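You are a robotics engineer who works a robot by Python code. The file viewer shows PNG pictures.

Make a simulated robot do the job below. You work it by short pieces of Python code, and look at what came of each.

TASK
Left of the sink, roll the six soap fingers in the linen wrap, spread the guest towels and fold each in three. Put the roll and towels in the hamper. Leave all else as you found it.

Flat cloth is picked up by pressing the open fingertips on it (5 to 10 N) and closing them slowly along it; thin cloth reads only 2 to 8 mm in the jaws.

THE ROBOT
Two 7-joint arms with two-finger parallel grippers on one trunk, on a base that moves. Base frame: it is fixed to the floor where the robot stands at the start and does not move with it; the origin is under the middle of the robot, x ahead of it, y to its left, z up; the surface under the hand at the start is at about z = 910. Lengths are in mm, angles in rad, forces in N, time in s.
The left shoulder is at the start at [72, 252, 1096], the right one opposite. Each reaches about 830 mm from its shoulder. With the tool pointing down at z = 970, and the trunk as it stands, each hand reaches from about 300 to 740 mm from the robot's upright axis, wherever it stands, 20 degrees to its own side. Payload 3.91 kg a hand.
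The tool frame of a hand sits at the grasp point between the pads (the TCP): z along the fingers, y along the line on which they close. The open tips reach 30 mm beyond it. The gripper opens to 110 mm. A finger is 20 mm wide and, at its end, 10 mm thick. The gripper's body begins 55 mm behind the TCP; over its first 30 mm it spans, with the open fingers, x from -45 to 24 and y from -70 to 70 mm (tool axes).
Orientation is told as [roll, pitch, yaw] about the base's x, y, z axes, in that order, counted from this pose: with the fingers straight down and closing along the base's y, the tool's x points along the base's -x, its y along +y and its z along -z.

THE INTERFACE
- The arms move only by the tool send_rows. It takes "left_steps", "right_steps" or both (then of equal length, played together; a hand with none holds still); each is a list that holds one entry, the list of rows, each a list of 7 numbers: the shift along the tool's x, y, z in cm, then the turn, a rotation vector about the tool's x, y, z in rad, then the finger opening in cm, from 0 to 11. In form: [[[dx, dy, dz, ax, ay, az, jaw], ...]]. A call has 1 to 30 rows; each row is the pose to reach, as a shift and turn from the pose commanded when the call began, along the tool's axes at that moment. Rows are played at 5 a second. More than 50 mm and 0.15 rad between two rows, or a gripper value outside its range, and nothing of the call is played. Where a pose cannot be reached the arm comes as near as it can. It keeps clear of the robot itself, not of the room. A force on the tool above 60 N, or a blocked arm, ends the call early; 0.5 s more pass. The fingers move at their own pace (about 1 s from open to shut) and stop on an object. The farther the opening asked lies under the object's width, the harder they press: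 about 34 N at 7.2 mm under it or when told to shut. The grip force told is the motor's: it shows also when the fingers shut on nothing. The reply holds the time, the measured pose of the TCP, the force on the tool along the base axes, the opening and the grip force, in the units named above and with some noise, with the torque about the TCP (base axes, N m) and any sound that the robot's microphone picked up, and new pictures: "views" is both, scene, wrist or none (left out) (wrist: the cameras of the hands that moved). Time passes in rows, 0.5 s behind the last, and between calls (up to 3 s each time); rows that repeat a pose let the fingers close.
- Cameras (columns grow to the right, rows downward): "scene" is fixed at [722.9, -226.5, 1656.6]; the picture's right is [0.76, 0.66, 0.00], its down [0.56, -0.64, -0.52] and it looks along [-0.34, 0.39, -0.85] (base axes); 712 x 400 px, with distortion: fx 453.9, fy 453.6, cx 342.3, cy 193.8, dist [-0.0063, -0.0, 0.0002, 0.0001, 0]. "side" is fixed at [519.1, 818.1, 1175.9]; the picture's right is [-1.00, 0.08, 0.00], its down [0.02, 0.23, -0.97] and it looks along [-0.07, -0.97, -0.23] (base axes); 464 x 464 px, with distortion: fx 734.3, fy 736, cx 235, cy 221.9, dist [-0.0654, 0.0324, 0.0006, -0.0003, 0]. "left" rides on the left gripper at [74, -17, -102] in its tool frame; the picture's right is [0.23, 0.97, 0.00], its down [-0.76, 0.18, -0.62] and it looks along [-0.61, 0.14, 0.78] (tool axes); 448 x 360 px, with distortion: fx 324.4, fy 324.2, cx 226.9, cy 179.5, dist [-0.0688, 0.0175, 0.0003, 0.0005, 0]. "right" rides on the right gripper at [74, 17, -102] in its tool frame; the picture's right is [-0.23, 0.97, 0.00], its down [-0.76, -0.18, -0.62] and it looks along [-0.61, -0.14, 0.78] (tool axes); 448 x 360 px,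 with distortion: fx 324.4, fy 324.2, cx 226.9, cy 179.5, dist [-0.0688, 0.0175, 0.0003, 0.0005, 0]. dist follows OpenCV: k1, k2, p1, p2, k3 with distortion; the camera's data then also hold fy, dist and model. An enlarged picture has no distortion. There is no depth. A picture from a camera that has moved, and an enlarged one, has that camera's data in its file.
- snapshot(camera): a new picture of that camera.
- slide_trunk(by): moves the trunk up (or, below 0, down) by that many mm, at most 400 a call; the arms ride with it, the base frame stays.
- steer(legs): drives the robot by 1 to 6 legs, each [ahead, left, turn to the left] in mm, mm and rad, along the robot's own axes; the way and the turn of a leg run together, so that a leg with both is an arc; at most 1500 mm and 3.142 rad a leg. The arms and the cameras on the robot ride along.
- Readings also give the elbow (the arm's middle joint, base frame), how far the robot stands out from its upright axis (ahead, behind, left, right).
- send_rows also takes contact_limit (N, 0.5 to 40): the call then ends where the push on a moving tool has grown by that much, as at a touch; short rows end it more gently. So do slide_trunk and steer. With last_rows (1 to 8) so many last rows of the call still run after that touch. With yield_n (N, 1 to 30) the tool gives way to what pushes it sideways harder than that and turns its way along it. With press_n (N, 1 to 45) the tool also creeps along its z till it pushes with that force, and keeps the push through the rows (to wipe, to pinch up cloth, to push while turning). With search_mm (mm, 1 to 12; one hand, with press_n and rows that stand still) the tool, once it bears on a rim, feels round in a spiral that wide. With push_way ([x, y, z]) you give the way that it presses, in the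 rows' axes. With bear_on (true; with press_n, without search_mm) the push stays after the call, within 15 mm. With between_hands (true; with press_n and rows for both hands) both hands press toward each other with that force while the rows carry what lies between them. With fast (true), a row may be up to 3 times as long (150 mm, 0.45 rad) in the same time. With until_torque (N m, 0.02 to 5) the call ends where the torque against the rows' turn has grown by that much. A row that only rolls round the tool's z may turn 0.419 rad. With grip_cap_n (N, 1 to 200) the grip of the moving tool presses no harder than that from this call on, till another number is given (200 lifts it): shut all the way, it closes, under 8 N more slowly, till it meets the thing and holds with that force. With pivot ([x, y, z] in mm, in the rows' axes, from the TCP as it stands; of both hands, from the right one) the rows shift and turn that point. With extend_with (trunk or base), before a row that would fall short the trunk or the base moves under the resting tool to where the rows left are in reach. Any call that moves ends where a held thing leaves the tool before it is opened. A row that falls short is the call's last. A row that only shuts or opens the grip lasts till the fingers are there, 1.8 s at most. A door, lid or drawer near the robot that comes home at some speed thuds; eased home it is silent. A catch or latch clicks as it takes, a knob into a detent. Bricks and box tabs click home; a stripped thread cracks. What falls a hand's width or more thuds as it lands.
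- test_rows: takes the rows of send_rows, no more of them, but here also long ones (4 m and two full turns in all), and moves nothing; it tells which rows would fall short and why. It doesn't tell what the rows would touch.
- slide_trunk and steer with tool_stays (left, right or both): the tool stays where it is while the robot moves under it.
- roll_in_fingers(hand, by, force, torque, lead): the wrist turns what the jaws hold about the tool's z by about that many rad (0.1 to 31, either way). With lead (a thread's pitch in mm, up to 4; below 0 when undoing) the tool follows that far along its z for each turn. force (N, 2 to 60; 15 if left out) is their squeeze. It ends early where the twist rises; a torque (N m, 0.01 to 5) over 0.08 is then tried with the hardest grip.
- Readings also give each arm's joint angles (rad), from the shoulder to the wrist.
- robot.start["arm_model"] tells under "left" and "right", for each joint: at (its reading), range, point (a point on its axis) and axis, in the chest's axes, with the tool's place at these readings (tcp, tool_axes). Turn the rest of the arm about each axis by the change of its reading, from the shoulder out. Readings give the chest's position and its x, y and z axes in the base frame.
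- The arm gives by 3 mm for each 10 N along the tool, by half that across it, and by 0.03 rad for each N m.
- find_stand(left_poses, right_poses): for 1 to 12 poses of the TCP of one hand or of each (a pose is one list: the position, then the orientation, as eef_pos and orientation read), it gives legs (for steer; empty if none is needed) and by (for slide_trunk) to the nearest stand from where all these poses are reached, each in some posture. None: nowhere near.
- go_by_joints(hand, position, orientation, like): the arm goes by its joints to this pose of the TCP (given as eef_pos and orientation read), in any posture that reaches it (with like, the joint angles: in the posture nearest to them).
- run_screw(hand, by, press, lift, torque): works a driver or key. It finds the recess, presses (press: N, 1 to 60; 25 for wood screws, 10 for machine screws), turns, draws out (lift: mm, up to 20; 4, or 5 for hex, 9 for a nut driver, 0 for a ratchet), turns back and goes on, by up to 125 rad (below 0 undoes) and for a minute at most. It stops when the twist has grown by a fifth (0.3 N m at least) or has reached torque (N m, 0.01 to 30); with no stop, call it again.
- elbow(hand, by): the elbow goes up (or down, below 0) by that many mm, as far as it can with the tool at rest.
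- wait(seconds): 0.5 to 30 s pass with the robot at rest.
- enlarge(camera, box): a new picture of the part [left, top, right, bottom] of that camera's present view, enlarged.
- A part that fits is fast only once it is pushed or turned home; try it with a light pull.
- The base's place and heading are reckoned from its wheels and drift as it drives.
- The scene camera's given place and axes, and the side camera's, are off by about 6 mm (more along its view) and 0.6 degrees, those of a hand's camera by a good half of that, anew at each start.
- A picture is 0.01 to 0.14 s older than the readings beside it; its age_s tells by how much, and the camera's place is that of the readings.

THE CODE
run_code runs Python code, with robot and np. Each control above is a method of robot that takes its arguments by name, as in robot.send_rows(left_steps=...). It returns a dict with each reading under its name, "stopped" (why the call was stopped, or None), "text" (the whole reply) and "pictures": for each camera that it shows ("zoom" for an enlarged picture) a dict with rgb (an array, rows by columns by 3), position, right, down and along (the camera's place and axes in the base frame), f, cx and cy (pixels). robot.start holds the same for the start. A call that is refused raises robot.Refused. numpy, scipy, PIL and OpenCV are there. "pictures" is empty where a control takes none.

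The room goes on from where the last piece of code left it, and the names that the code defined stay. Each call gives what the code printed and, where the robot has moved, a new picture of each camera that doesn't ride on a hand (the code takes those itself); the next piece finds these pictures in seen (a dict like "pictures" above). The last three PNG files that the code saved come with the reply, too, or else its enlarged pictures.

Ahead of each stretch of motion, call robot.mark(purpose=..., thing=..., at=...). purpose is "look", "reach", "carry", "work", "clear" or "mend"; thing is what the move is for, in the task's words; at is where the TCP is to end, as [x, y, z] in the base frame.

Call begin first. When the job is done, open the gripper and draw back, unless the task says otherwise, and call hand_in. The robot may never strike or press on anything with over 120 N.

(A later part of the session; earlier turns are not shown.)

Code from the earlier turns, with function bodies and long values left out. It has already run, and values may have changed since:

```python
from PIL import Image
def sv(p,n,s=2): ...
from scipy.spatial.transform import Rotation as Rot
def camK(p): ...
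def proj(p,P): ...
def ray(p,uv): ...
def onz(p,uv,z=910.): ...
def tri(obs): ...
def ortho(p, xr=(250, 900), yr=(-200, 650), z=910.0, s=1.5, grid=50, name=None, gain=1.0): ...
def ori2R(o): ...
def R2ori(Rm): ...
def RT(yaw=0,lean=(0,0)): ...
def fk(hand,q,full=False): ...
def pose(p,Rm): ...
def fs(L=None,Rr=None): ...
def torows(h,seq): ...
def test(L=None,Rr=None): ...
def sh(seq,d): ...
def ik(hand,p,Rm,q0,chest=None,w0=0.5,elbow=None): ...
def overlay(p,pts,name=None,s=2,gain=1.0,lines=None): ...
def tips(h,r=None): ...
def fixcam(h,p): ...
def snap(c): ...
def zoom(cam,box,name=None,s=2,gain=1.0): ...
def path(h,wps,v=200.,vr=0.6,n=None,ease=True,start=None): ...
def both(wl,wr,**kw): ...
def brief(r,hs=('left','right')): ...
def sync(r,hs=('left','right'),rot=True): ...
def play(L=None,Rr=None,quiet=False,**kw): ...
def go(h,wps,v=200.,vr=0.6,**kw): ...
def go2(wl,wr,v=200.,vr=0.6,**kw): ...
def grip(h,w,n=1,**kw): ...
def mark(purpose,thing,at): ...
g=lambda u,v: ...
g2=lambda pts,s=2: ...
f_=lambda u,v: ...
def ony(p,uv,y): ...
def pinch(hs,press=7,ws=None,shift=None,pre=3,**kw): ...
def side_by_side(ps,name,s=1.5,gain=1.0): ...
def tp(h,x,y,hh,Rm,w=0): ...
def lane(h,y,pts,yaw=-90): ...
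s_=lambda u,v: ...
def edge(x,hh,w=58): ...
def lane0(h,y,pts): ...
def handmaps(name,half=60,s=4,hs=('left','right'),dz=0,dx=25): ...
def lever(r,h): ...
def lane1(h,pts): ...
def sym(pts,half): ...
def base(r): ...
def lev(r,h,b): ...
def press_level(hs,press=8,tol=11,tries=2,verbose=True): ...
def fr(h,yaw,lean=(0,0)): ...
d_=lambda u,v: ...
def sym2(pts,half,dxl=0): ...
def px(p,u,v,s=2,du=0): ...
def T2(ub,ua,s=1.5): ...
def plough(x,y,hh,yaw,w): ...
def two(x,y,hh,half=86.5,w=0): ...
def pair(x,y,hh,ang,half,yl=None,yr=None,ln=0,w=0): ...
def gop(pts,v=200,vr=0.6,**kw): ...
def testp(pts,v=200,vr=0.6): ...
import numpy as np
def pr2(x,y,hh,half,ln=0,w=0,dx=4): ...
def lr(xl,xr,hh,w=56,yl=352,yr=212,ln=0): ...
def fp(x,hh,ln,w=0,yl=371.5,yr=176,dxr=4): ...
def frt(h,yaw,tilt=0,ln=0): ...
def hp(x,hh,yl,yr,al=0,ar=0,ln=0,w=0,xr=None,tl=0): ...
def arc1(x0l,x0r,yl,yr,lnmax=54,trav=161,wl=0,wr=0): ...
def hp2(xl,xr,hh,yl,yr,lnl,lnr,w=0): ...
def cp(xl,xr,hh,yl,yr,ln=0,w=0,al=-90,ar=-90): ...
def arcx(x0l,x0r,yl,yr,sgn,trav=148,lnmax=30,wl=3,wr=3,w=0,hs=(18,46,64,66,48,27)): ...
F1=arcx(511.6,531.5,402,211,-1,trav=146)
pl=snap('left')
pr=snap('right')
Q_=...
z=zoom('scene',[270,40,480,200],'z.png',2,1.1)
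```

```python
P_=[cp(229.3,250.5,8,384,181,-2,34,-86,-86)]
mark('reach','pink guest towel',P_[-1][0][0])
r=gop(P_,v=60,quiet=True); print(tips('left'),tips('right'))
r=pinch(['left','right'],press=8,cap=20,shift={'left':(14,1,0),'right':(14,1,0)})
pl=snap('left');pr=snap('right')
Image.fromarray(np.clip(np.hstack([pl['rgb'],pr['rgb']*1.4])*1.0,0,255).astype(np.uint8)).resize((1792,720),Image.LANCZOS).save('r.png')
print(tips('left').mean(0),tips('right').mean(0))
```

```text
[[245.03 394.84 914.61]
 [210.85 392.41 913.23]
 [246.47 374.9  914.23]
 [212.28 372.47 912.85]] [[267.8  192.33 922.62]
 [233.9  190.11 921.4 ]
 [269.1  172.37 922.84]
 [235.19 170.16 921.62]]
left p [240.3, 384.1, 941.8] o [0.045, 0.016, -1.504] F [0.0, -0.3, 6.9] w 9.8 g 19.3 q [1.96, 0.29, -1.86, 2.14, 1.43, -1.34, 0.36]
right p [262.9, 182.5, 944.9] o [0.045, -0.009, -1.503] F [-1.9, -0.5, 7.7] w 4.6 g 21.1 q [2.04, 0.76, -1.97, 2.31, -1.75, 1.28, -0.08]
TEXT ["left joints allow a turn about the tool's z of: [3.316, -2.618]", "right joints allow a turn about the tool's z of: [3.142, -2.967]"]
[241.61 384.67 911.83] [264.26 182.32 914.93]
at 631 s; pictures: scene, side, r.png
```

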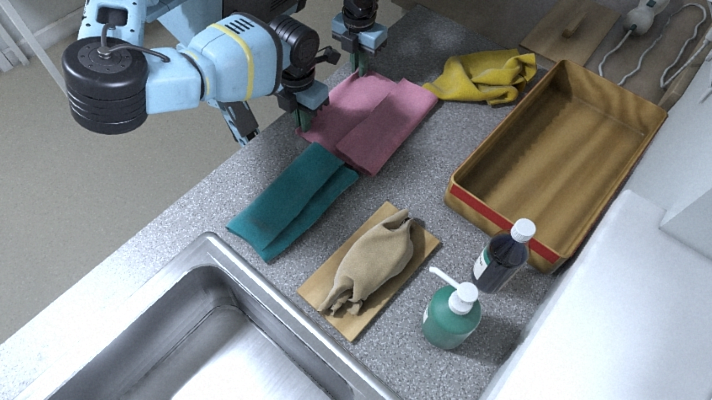

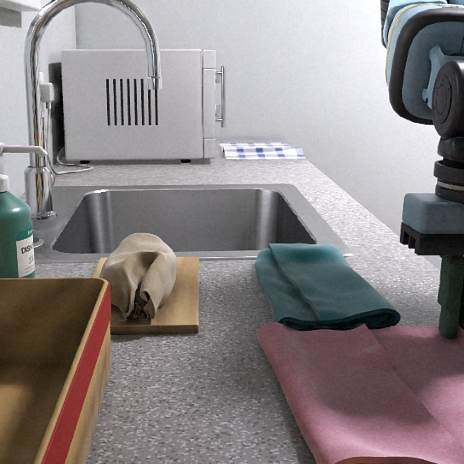

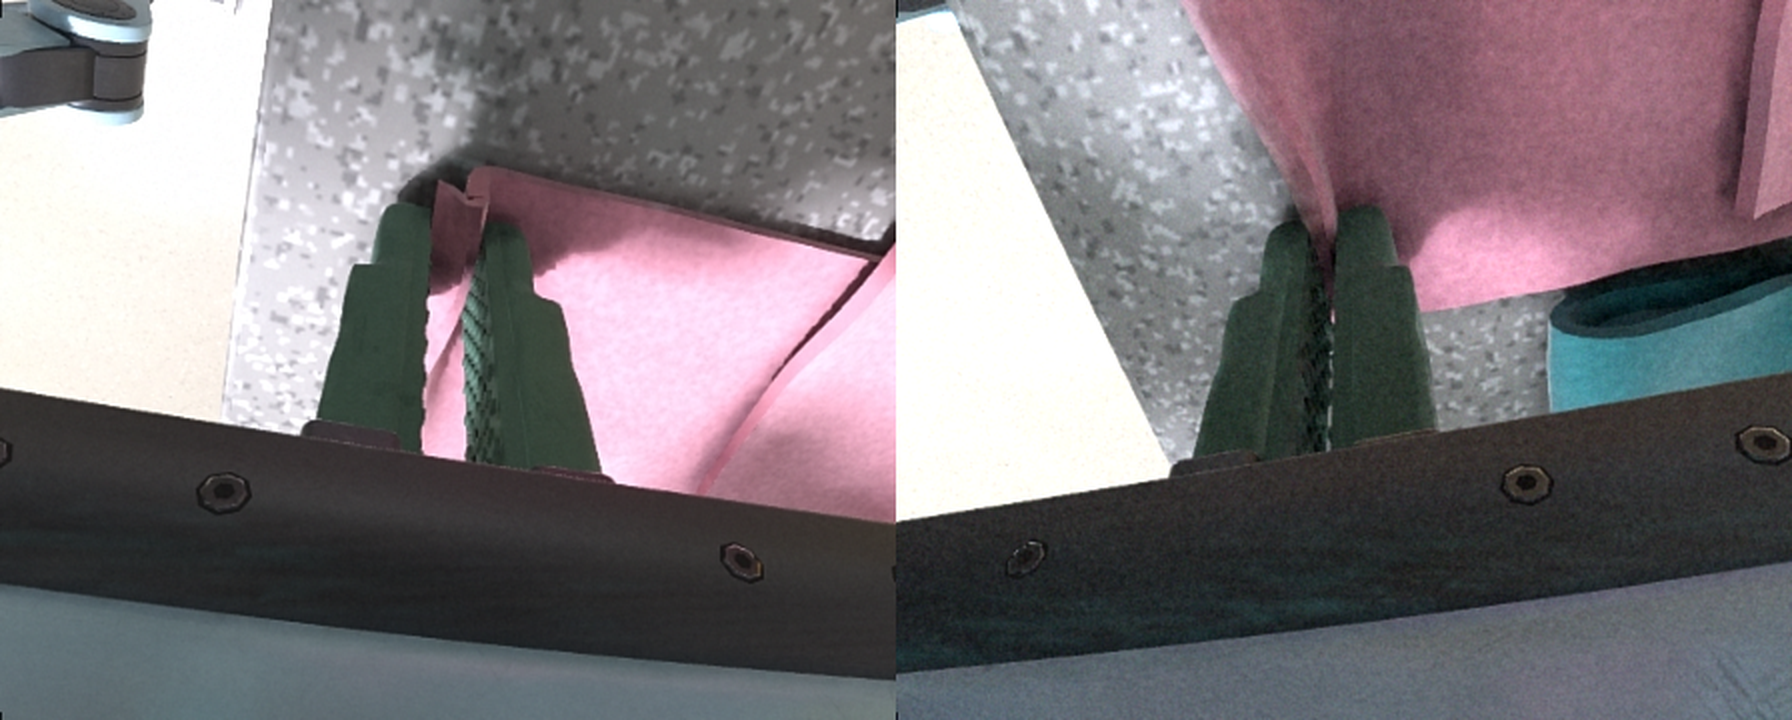

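```python
def arcy(p0l,p0r,sgn,tl,tr,dy,yaw,lnmax=30,hs=(18,46,64,68,52,32)):
    out=[]
    for f_,hh,f in zip((2/150,20/150,52/150,94/150,128/150,1),hs,(0,.17,.4,.67,.9,1)):
        out.append(cp(p0l[0]+sgn*tl*f_,p0r[0]+sgn*tr*f_,hh,p0l[1]+dy*f_,p0r[1]+dy*f_,sgn*(2+(lnmax-2)*f)*(1 if f else 0),0,yaw,yaw))
    return out
F2=arcy((241.6,384.7),(264.3,182.3),1,152,147,13,-86)
print(testp(F2,v=120,vr=0.5))
mark('work','pink guest towel',F2[-1][0][0])
gop(F2,v=120,vr=0.5)
z=zoom('scene',[290,50,500,210],'z.png',2,1.2)
zs=zoom('side',[220,250,464,464],'s.png',2,1.1)
pl=snap('left');pr=snap('right')
Image.fromarray(np.clip(np.hstack([pl['rgb'],pr['rgb']*1.2])*1.0,0,255).astype(np.uint8)).resize((1792,720),Image.LANCZOS).save('r.png')
```

```text
(10, 'every row is in reach')
left p [409.7, 398.1, 965.4] o [-0.522, 0.052, -1.51] F [0.2, -0.7, -0.2] w 9.9 g 19.4 q [1.84, 0.12, -1.7, 1.01, 1.99, -1.76, -0.59]
right p [427.6, 194.3, 970.8] o [-0.515, 0.023, -1.513] F [0.0, -0.3, 0.1] w 4.4 g 21.7 q [1.93, 0.35, -1.84, 1.12, -1.09, 1.73, -0.9]
TEXT ["left joints allow a turn about the tool's z of: [2.443, -3.84]", "right joints allow a turn about the tool's z of: [4.189, -2.094]"]
at 633 s; pictures: scene, side, z.png, s.png, r.png
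```

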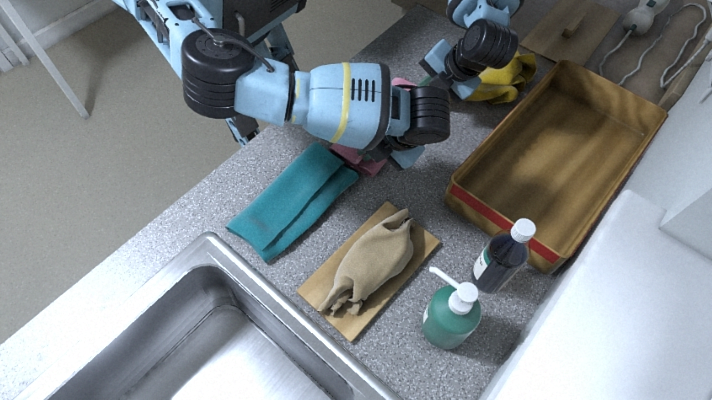

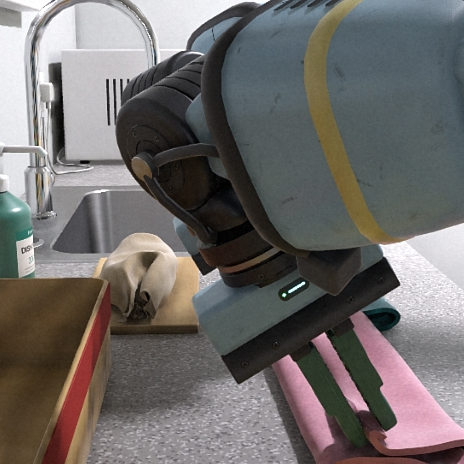

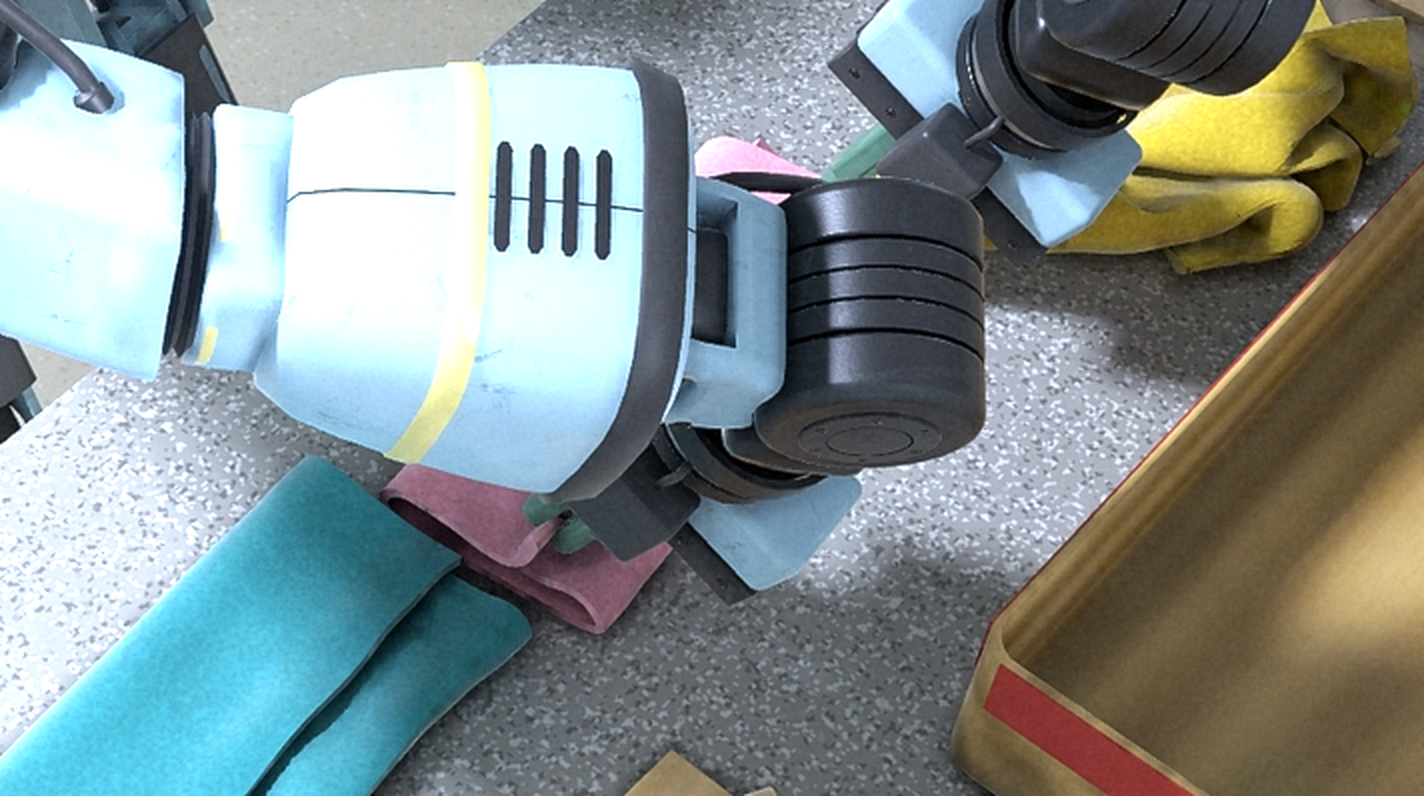

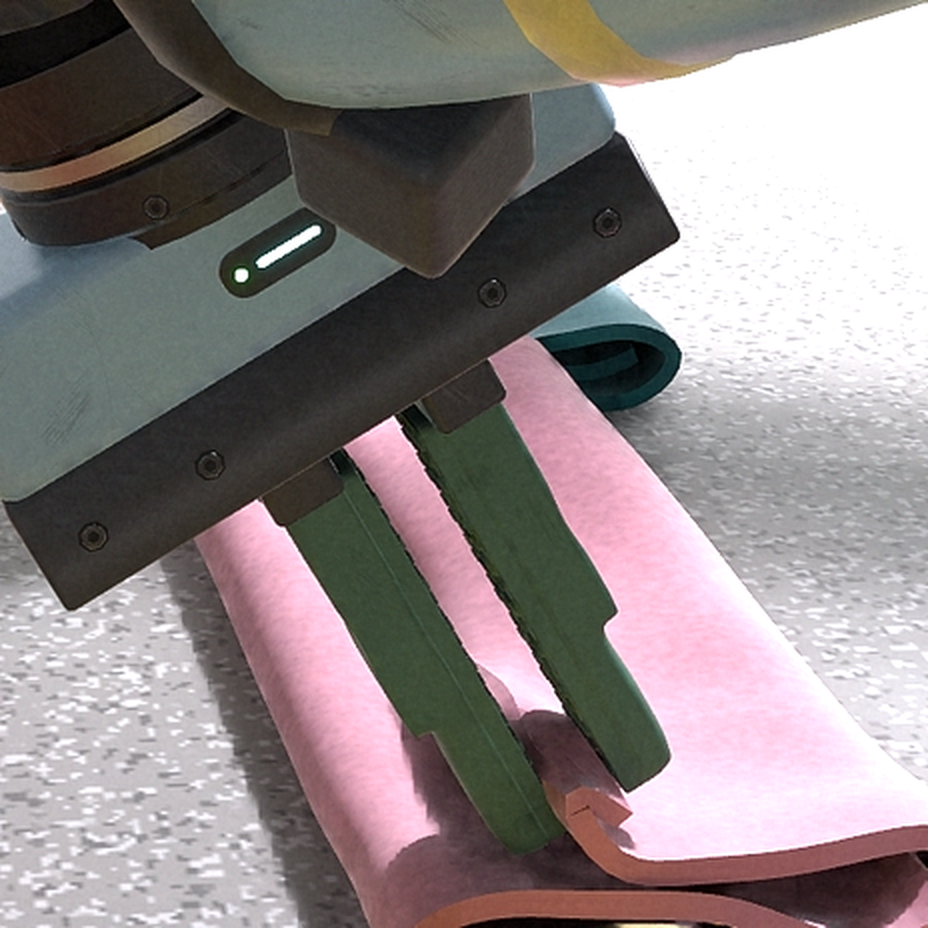

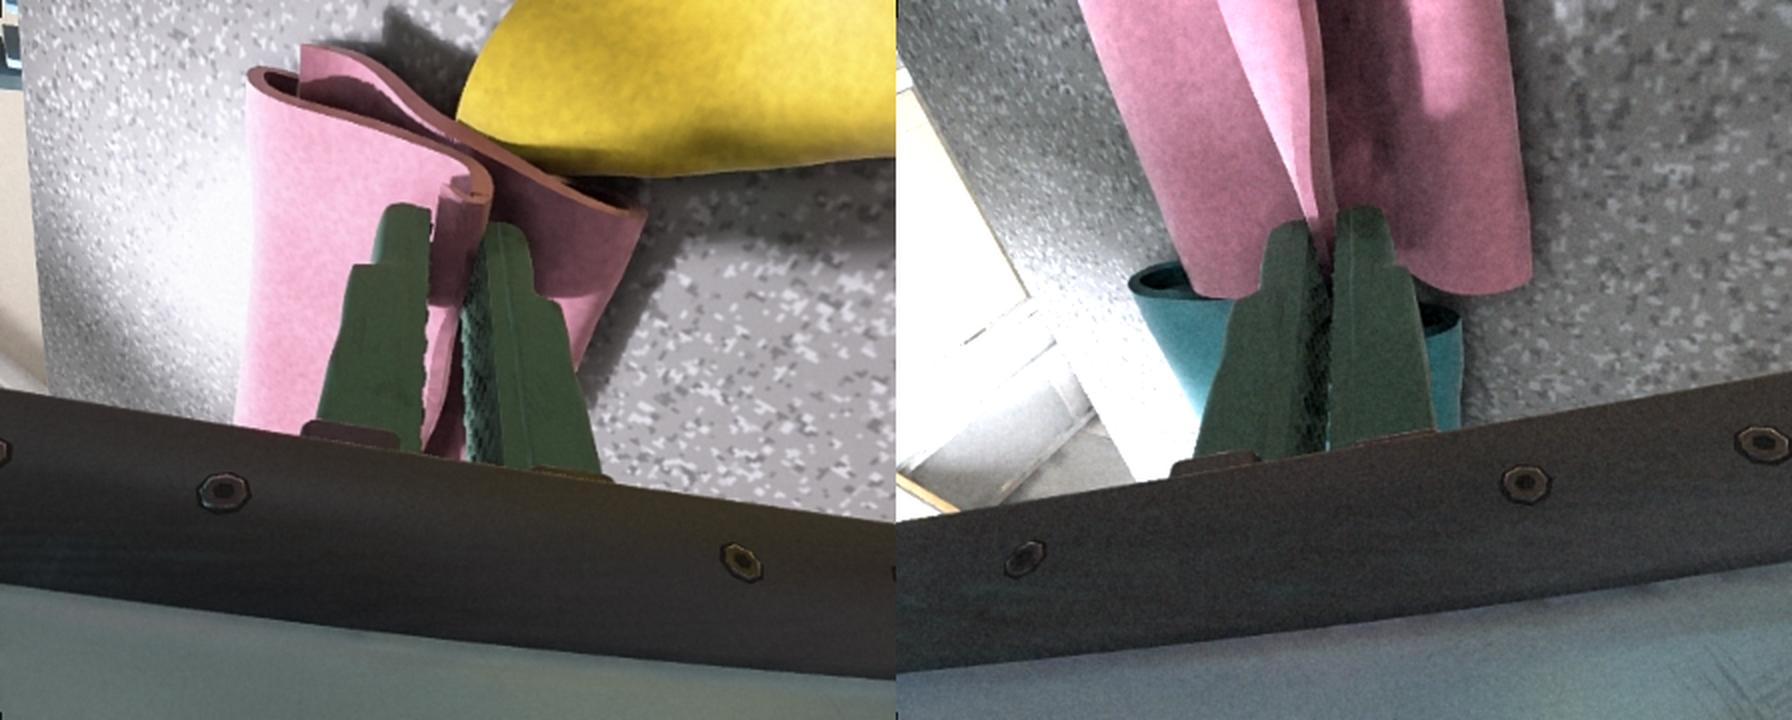

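```python
Rr6=frt('right',4,6); Rl6=frt('left',4,-6)
Q_=[cp(398,416,34,398,195,29,26,-86,-86),cp(412,430,58,399,196,20,36,-86,-86),cp(400,414,66,390,200,6,48,-42,-42),(tp('left',378,378,55,Rl6,56),tp('right',402,199,36,Rr6,56))]
print(testp(Q_,v=120,vr=0.75))
mark('reach','pink guest towel',Q_[-1][1][0])
r=gop(Q_,v=120,vr=0.75)
o=handmaps('hm.png',half=75,s=4.5,dx=0,dz=7)
z=zoom('scene',[290,50,500,210],'z.png',2,1.2)
Image.fromarray(np.clip(np.hstack([o['left']['rgb'],o['right']['rgb']*1.2])*1.0,0,255).astype(np.uint8)).resize((1792,720),Image.LANCZOS).save('r.png')
print(tips('left'),tips('right'))
```

```text
(15, 'every row is in reach')
left p [379.0, 381.2, 991.4] o [-0.084, 0.0, 0.072] F [0.3, 0.3, -0.2] w 54.3 g 0.1 q [2.08, 0.32, -1.86, 1.7, 1.73, -1.24, 1.41]
right p [403.8, 195.4, 978.3] o [0.093, -0.007, 0.063] F [0.2, -0.3, 0.1] w 55.7 g 0.0 q [1.96, 0.66, -1.75, 1.77, -1.52, 1.34, -2.11]
TEXT ["left joints allow a turn about the tool's z of: [4.363, -1.571]", "right joints allow a turn about the tool's z of: [5.061, -0.873]"]
[[367.26 404.95 959.23]
 [371.15 350.99 963.78]
 [387.21 406.39 959.23]
 [391.1  352.42 963.78]] [[392.09 225.24 950.95]
 [395.62 169.89 945.77]
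 [412.05 226.5  951.09]
 [415.58 171.15 945.91]]
at 637 s; pictures: scene, side, hm.png, z.png, r.png
```

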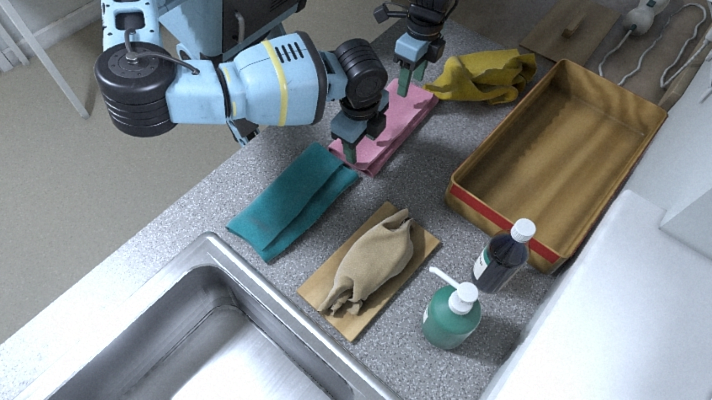

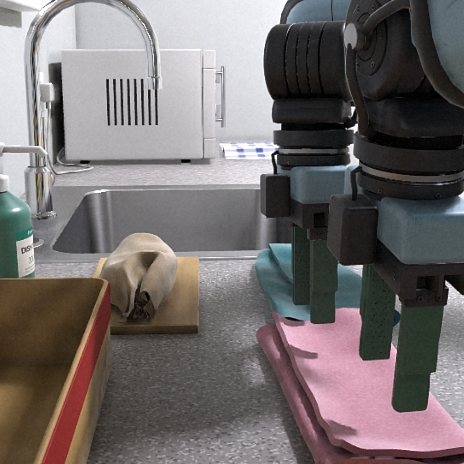

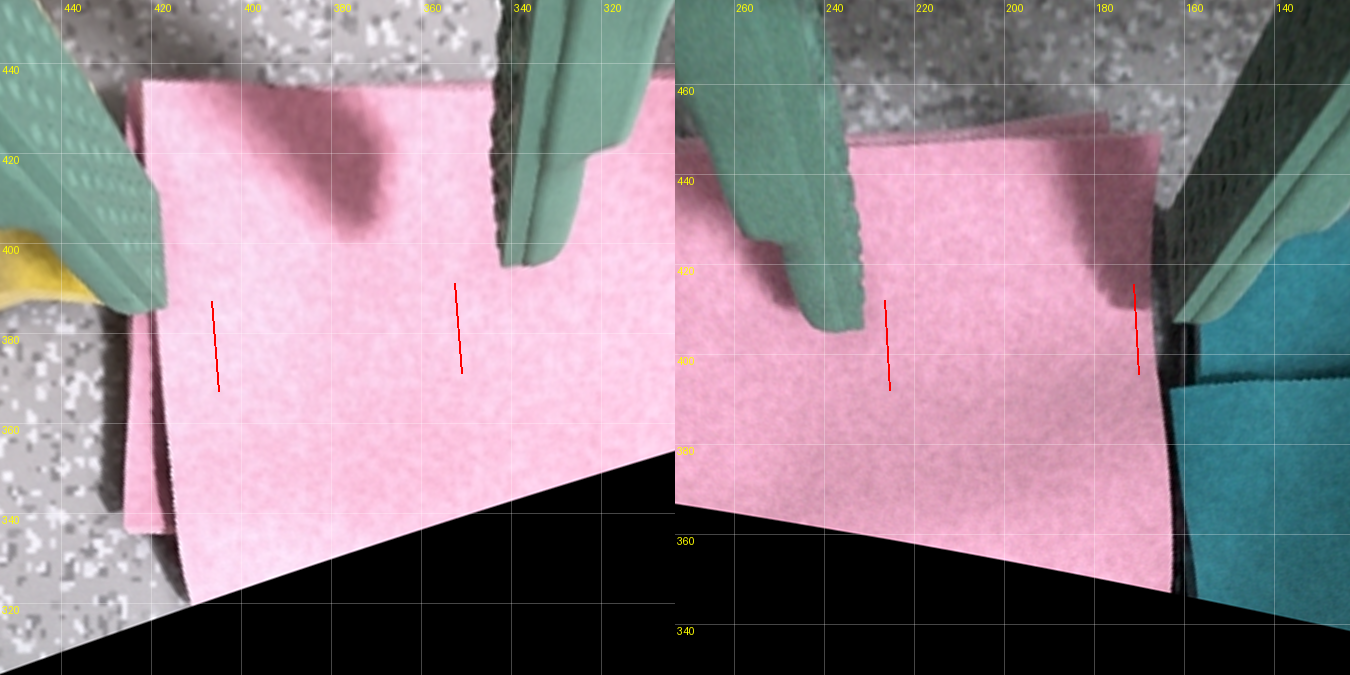

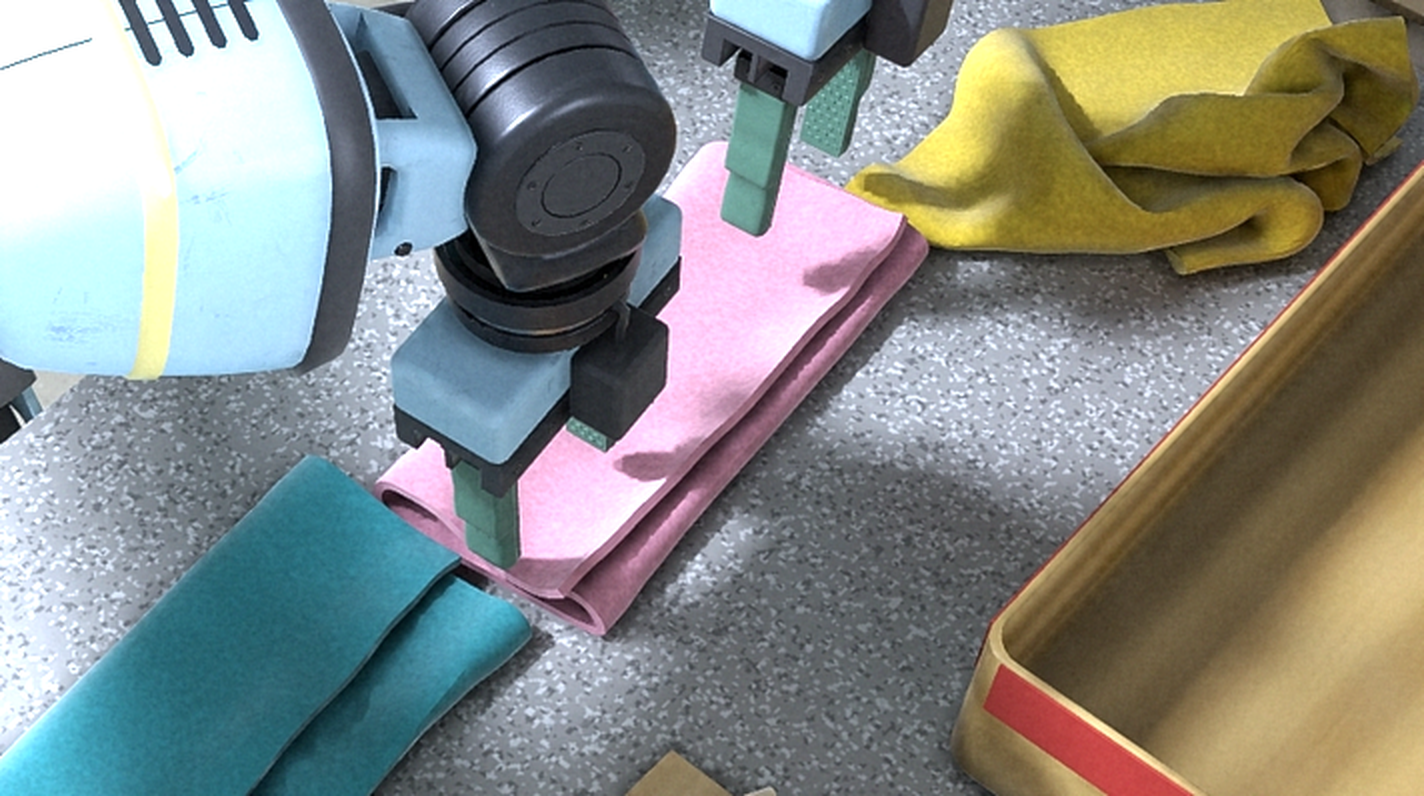

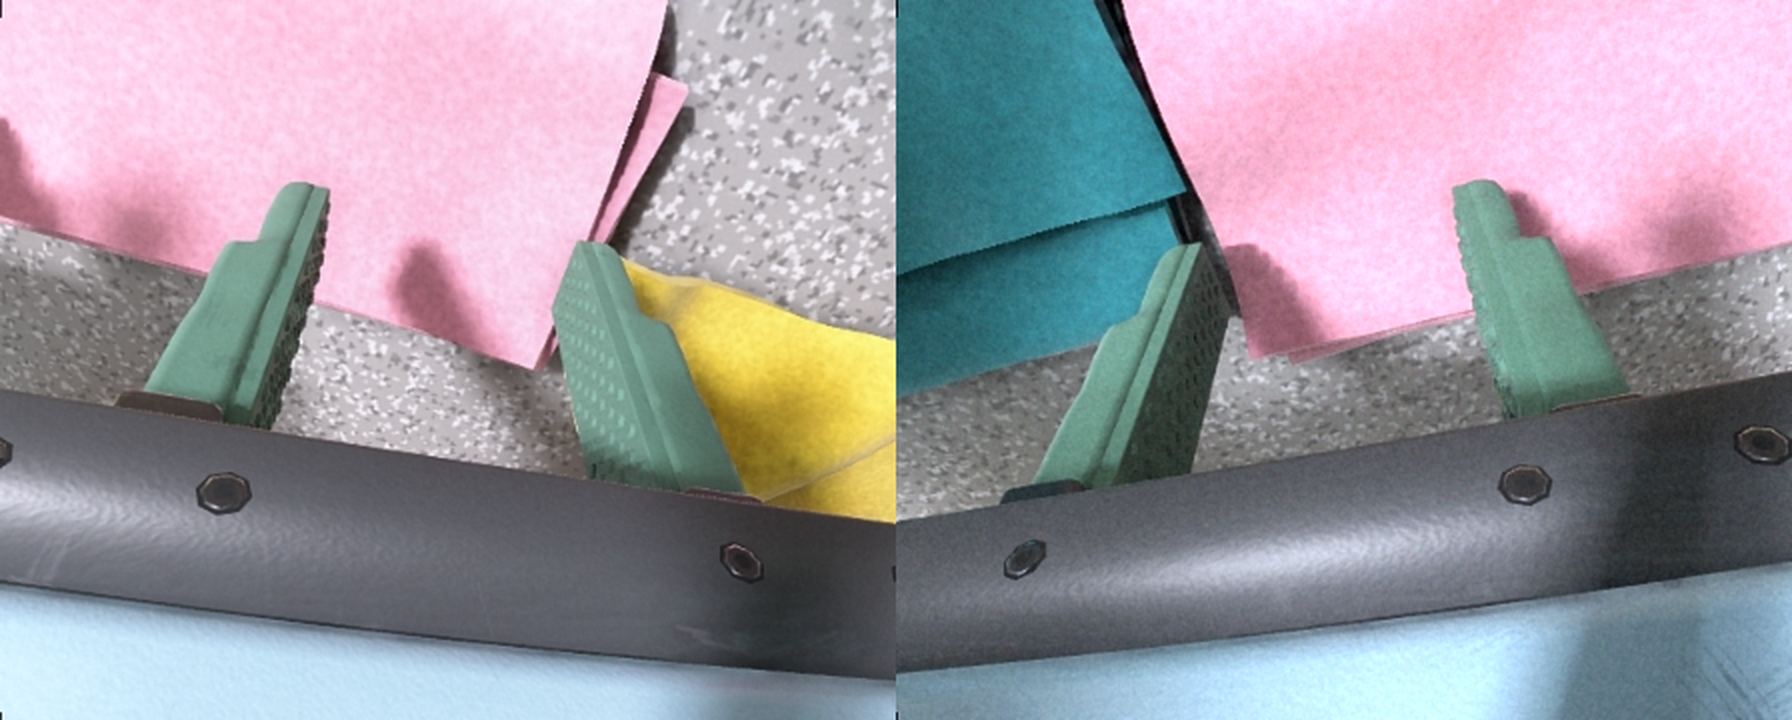

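```python
mark('reach','pink guest towel',tp('left',366,401,7,Rl6)[0])
go('left',[tp('left',367,400,28,Rl6,56),tp('left',366,401.5,9,Rl6,56)],v=80,quiet=True); print(tips('left'))
r=pinch(['left'],press=6,cap=20,shift={'left':(0.7,-10,0)})
o=handmaps('hm.png',half=75,s=4.5,dx=0,dz=7)
z=zoom('scene',[290,50,500,210],'z.png',2,1.2)
print(tips('left').mean(0),tips('right'))
```

```text
[[355.61 428.25 914.5 ]
 [359.39 374.27 919.11]
 [375.56 429.64 914.5 ]
 [379.35 375.67 919.11]]
left p [367.3, 394.8, 947.2] o [-0.089, -0.003, 0.073] F [0.2, 1.2, 6.6] w 8.2 g 19.3 q [2.02, 0.35, -1.92, 1.75, 1.63, -1.16, 1.45]
TEXT ["left joints allow a turn about the tool's z of: [4.363, -1.571]"]
[367.58 392.15 917.32] [[391.75 225.23 951.12]
 [395.17 169.87 946.  ]
 [411.71 226.45 951.26]
 [415.13 171.09 946.14]]
at 642 s; pictures: scene, side, hm.png, z.png
```

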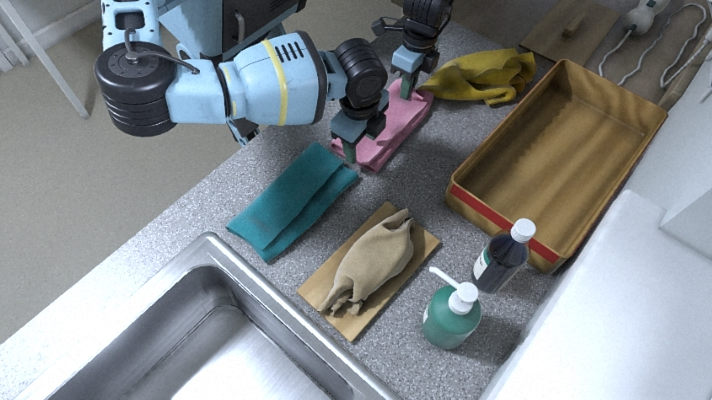

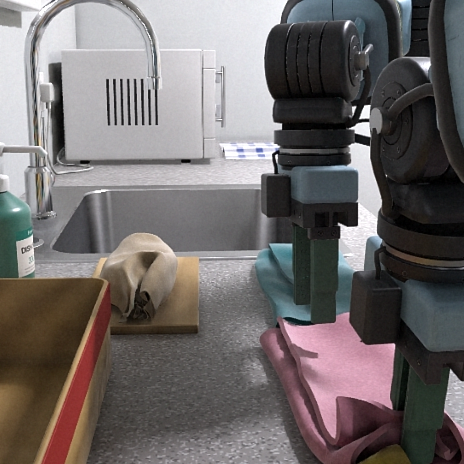

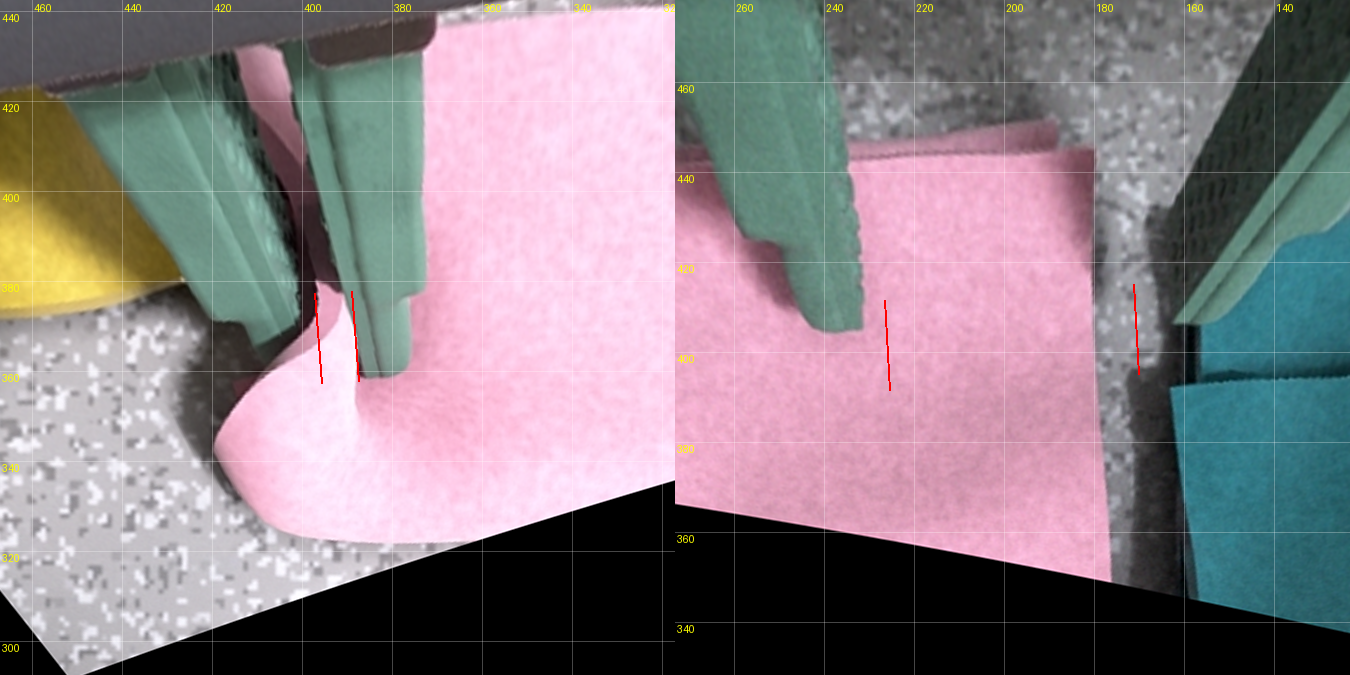

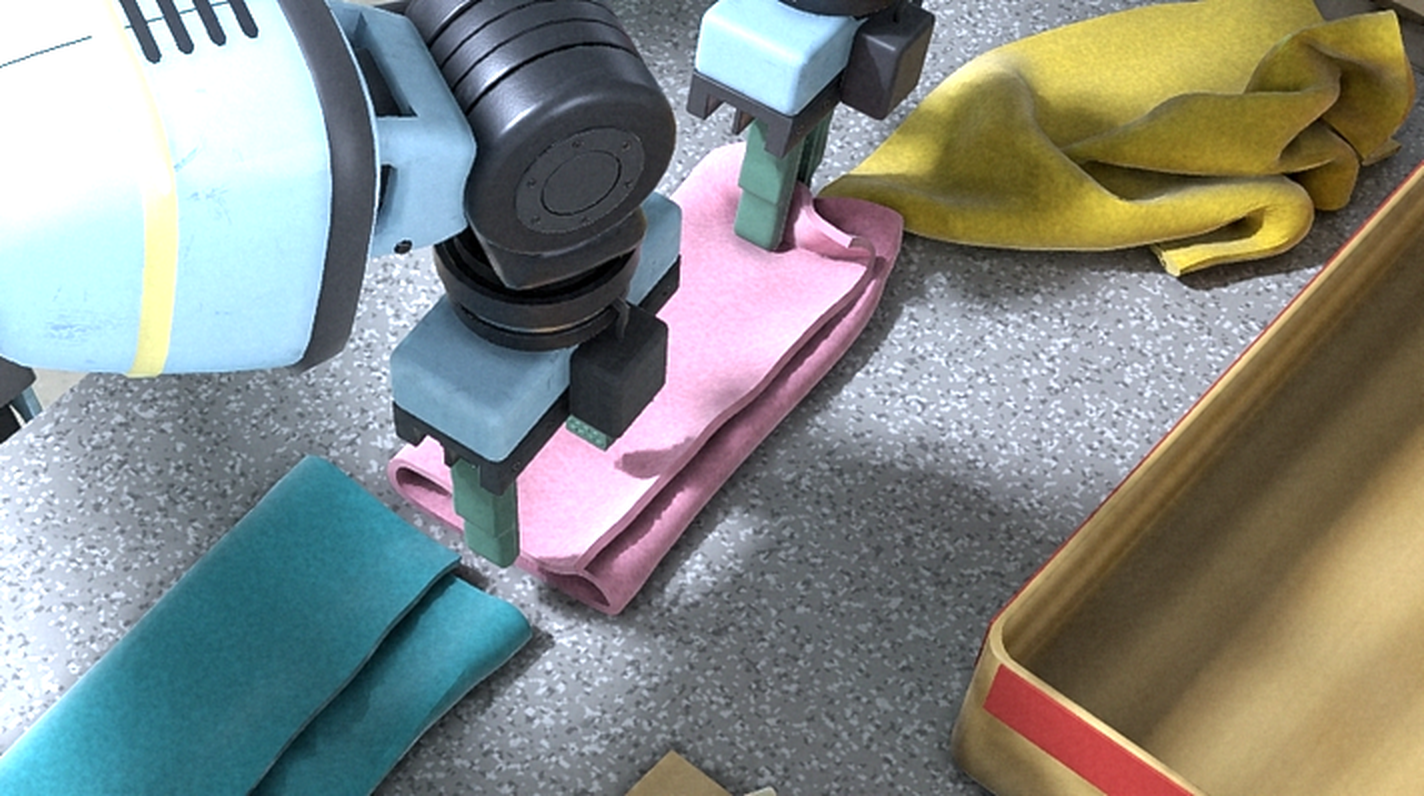

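```python
mark('reach','pink guest towel',tp('right',396,204,7,Rr6)[0])
go('right',[tp('right',397,204,24,Rr6,56),tp('right',396,204,9,Rr6,56)],v=80,quiet=True); print(tips('right'))
r=pinch(['right'],press=6,cap=20,shift={'right':(-1.5,21,0)})
tl_=tips('left').mean(0); tr_=tips('right').mean(0); print(tl_,tr_)
def ep(dx,dy,hh,sp=0): return (tp('left',tl_[0]+dx,tl_[1]+dy+sp,hh,Rl6,0),tp('right',tr_[0]+dx,tr_[1]+dy-sp,hh,Rr6,0))
mark('carry','pink guest towel',ep(-4,-30,75)[0][0])
gop([ep(0,-2,30,1),ep(-4,-30,75,2)],v=90)
z=zoom('scene',[290,30,500,190],'z.png',2,1.2)
zs=zoom('side',[220,220,464,464],'s.png',2,1.2)
pl=snap('left');pr=snap('right')
Image.fromarray(np.clip(np.hstack([pl['rgb'],pr['rgb']*1.2])*1.0,0,255).astype(np.uint8)).resize((1792,720),Image.LANCZOS).save('r.png')
```

```text
[[385.64 230.51 924.28]
 [389.44 175.18 919.05]
 [405.59 231.86 924.42]
 [409.4  176.54 919.19]]
right p [395.9, 221.5, 950.5] o [0.096, -0.009, 0.063] F [0.2, -1.9, 6.3] w 13.2 g 17.3 q [1.93, 0.6, -1.78, 1.77, -1.56, 1.28, -2.05]
TEXT ["right joints allow a turn about the tool's z of: [5.061, -0.873]"]
[367.54 392.08 917.22] [395.99 224.39 920.64]
left p [363.8, 366.9, 1011.7] o [-0.086, -0.003, 0.075] F [0.5, -0.2, -0.8] w 6.9 g 19.1 q [2.12, 0.29, -1.83, 1.74, 1.75, -1.26, 1.47]
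right p [392.1, 190.1, 1016.6] o [0.094, -0.002, 0.065] F [-0.1, -0.1, -0.4] w 11.0 g 18.5 q [2.02, 0.7, -1.72, 1.83, -1.45, 1.4, -2.1]
TEXT ["left joints allow a turn about the tool's z of: [4.363, -1.571]", "right joints allow a turn about the tool's z of: [5.411, -0.873]"]
at 647 s; pictures: scene, side, z.png, s.png, r.png
```

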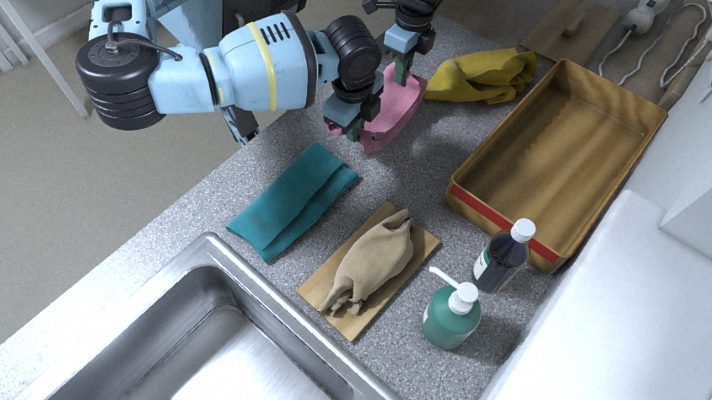

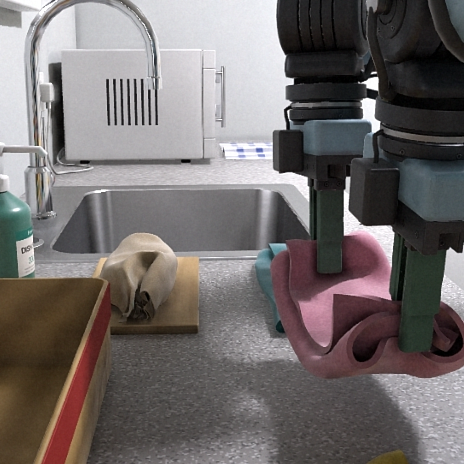

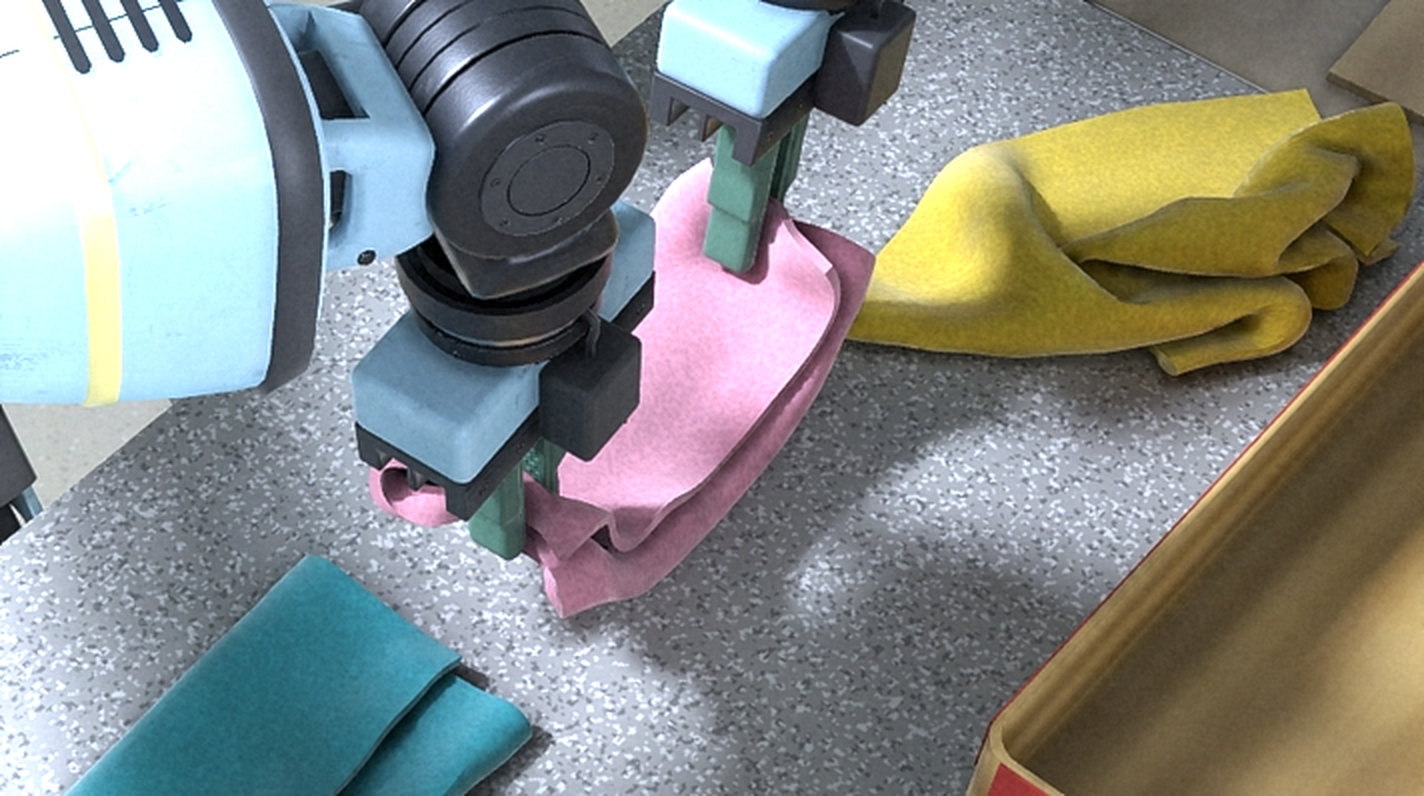

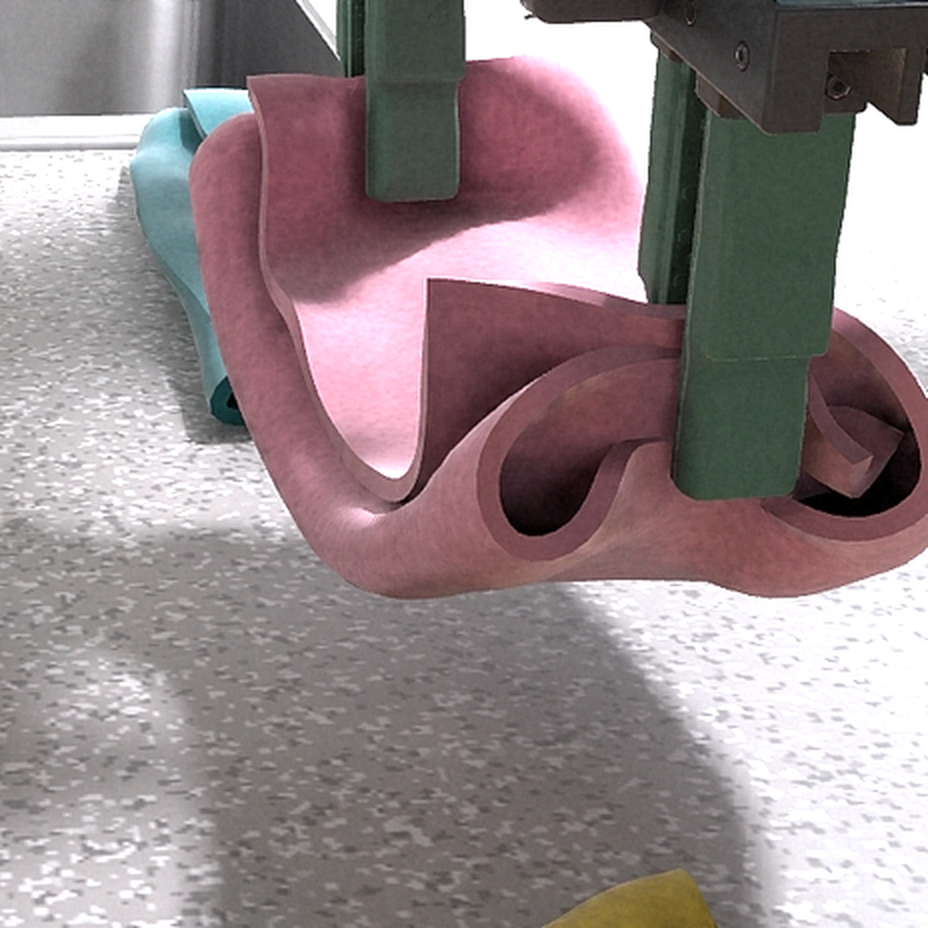

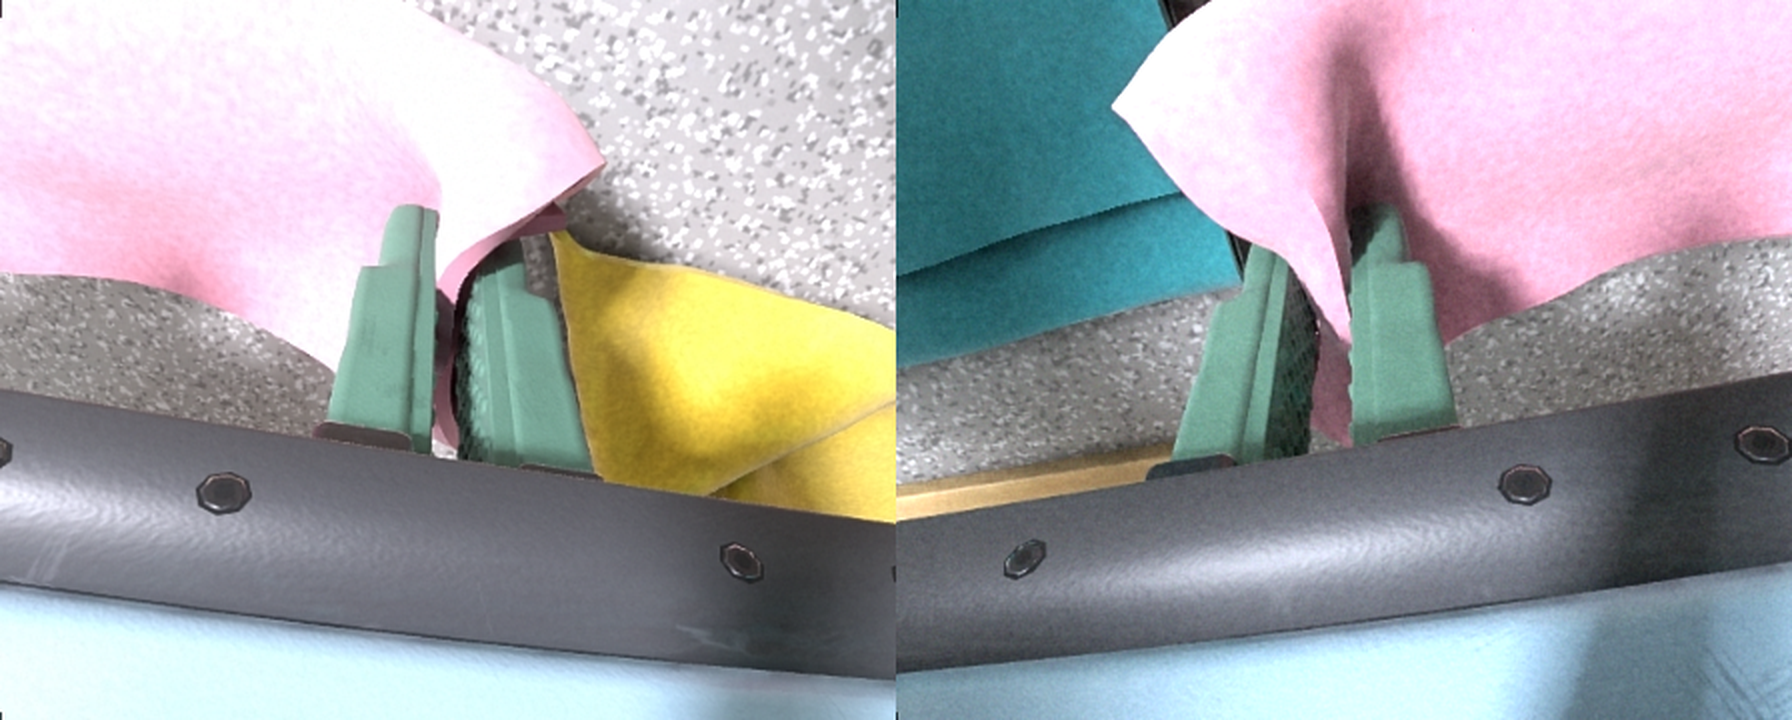

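```python
ps=zoom('scene',[200,120,400,290],None)
ortho(ps,xr=(170,470),yr=(-130,220),z=918,s=3,grid=20,name='o.png')
Rl0=frt('left',0,-6); Rr0=frt('right',0,6)
def R2o(Rm): return (Rot.from_matrix(Rm@np.diag([-1,1,-1]))).as_euler('xyz').tolist()
a=tp('left',233,122,12,Rl0); b=tp('right',250,-52,12,Rr0)
print(np.round(R2o(Rl6),3))
for yb in (0,):
    print(robot.find_stand(left_poses=[list(a[0])+R2o(a[1])],right_poses=[list(b[0])+R2o(b[1])])['text'][:300])
for sh in (240,280,310):
    print(sh,testp([(tp('left',290,122+sh,70,Rl0),tp('right',310,-52+sh,70,Rr0)),(tp('left',233,122+sh,40,Rl0),tp('right',250,-52+sh,40,Rr0)),(tp('left',233,122+sh,10,Rl0),tp('right',250,-52+sh,10,Rr0))]))
```

```text
[-0.09 -0.    0.07]
legs: [[0.0, -75.0, 0.0]]
by: 0.0
240 (6, 'every row is in reach')
280 (6, 'every row is in reach')
310 (7, 'every row is in reach')
at 647 s; pictures: scene, side, o.png
```

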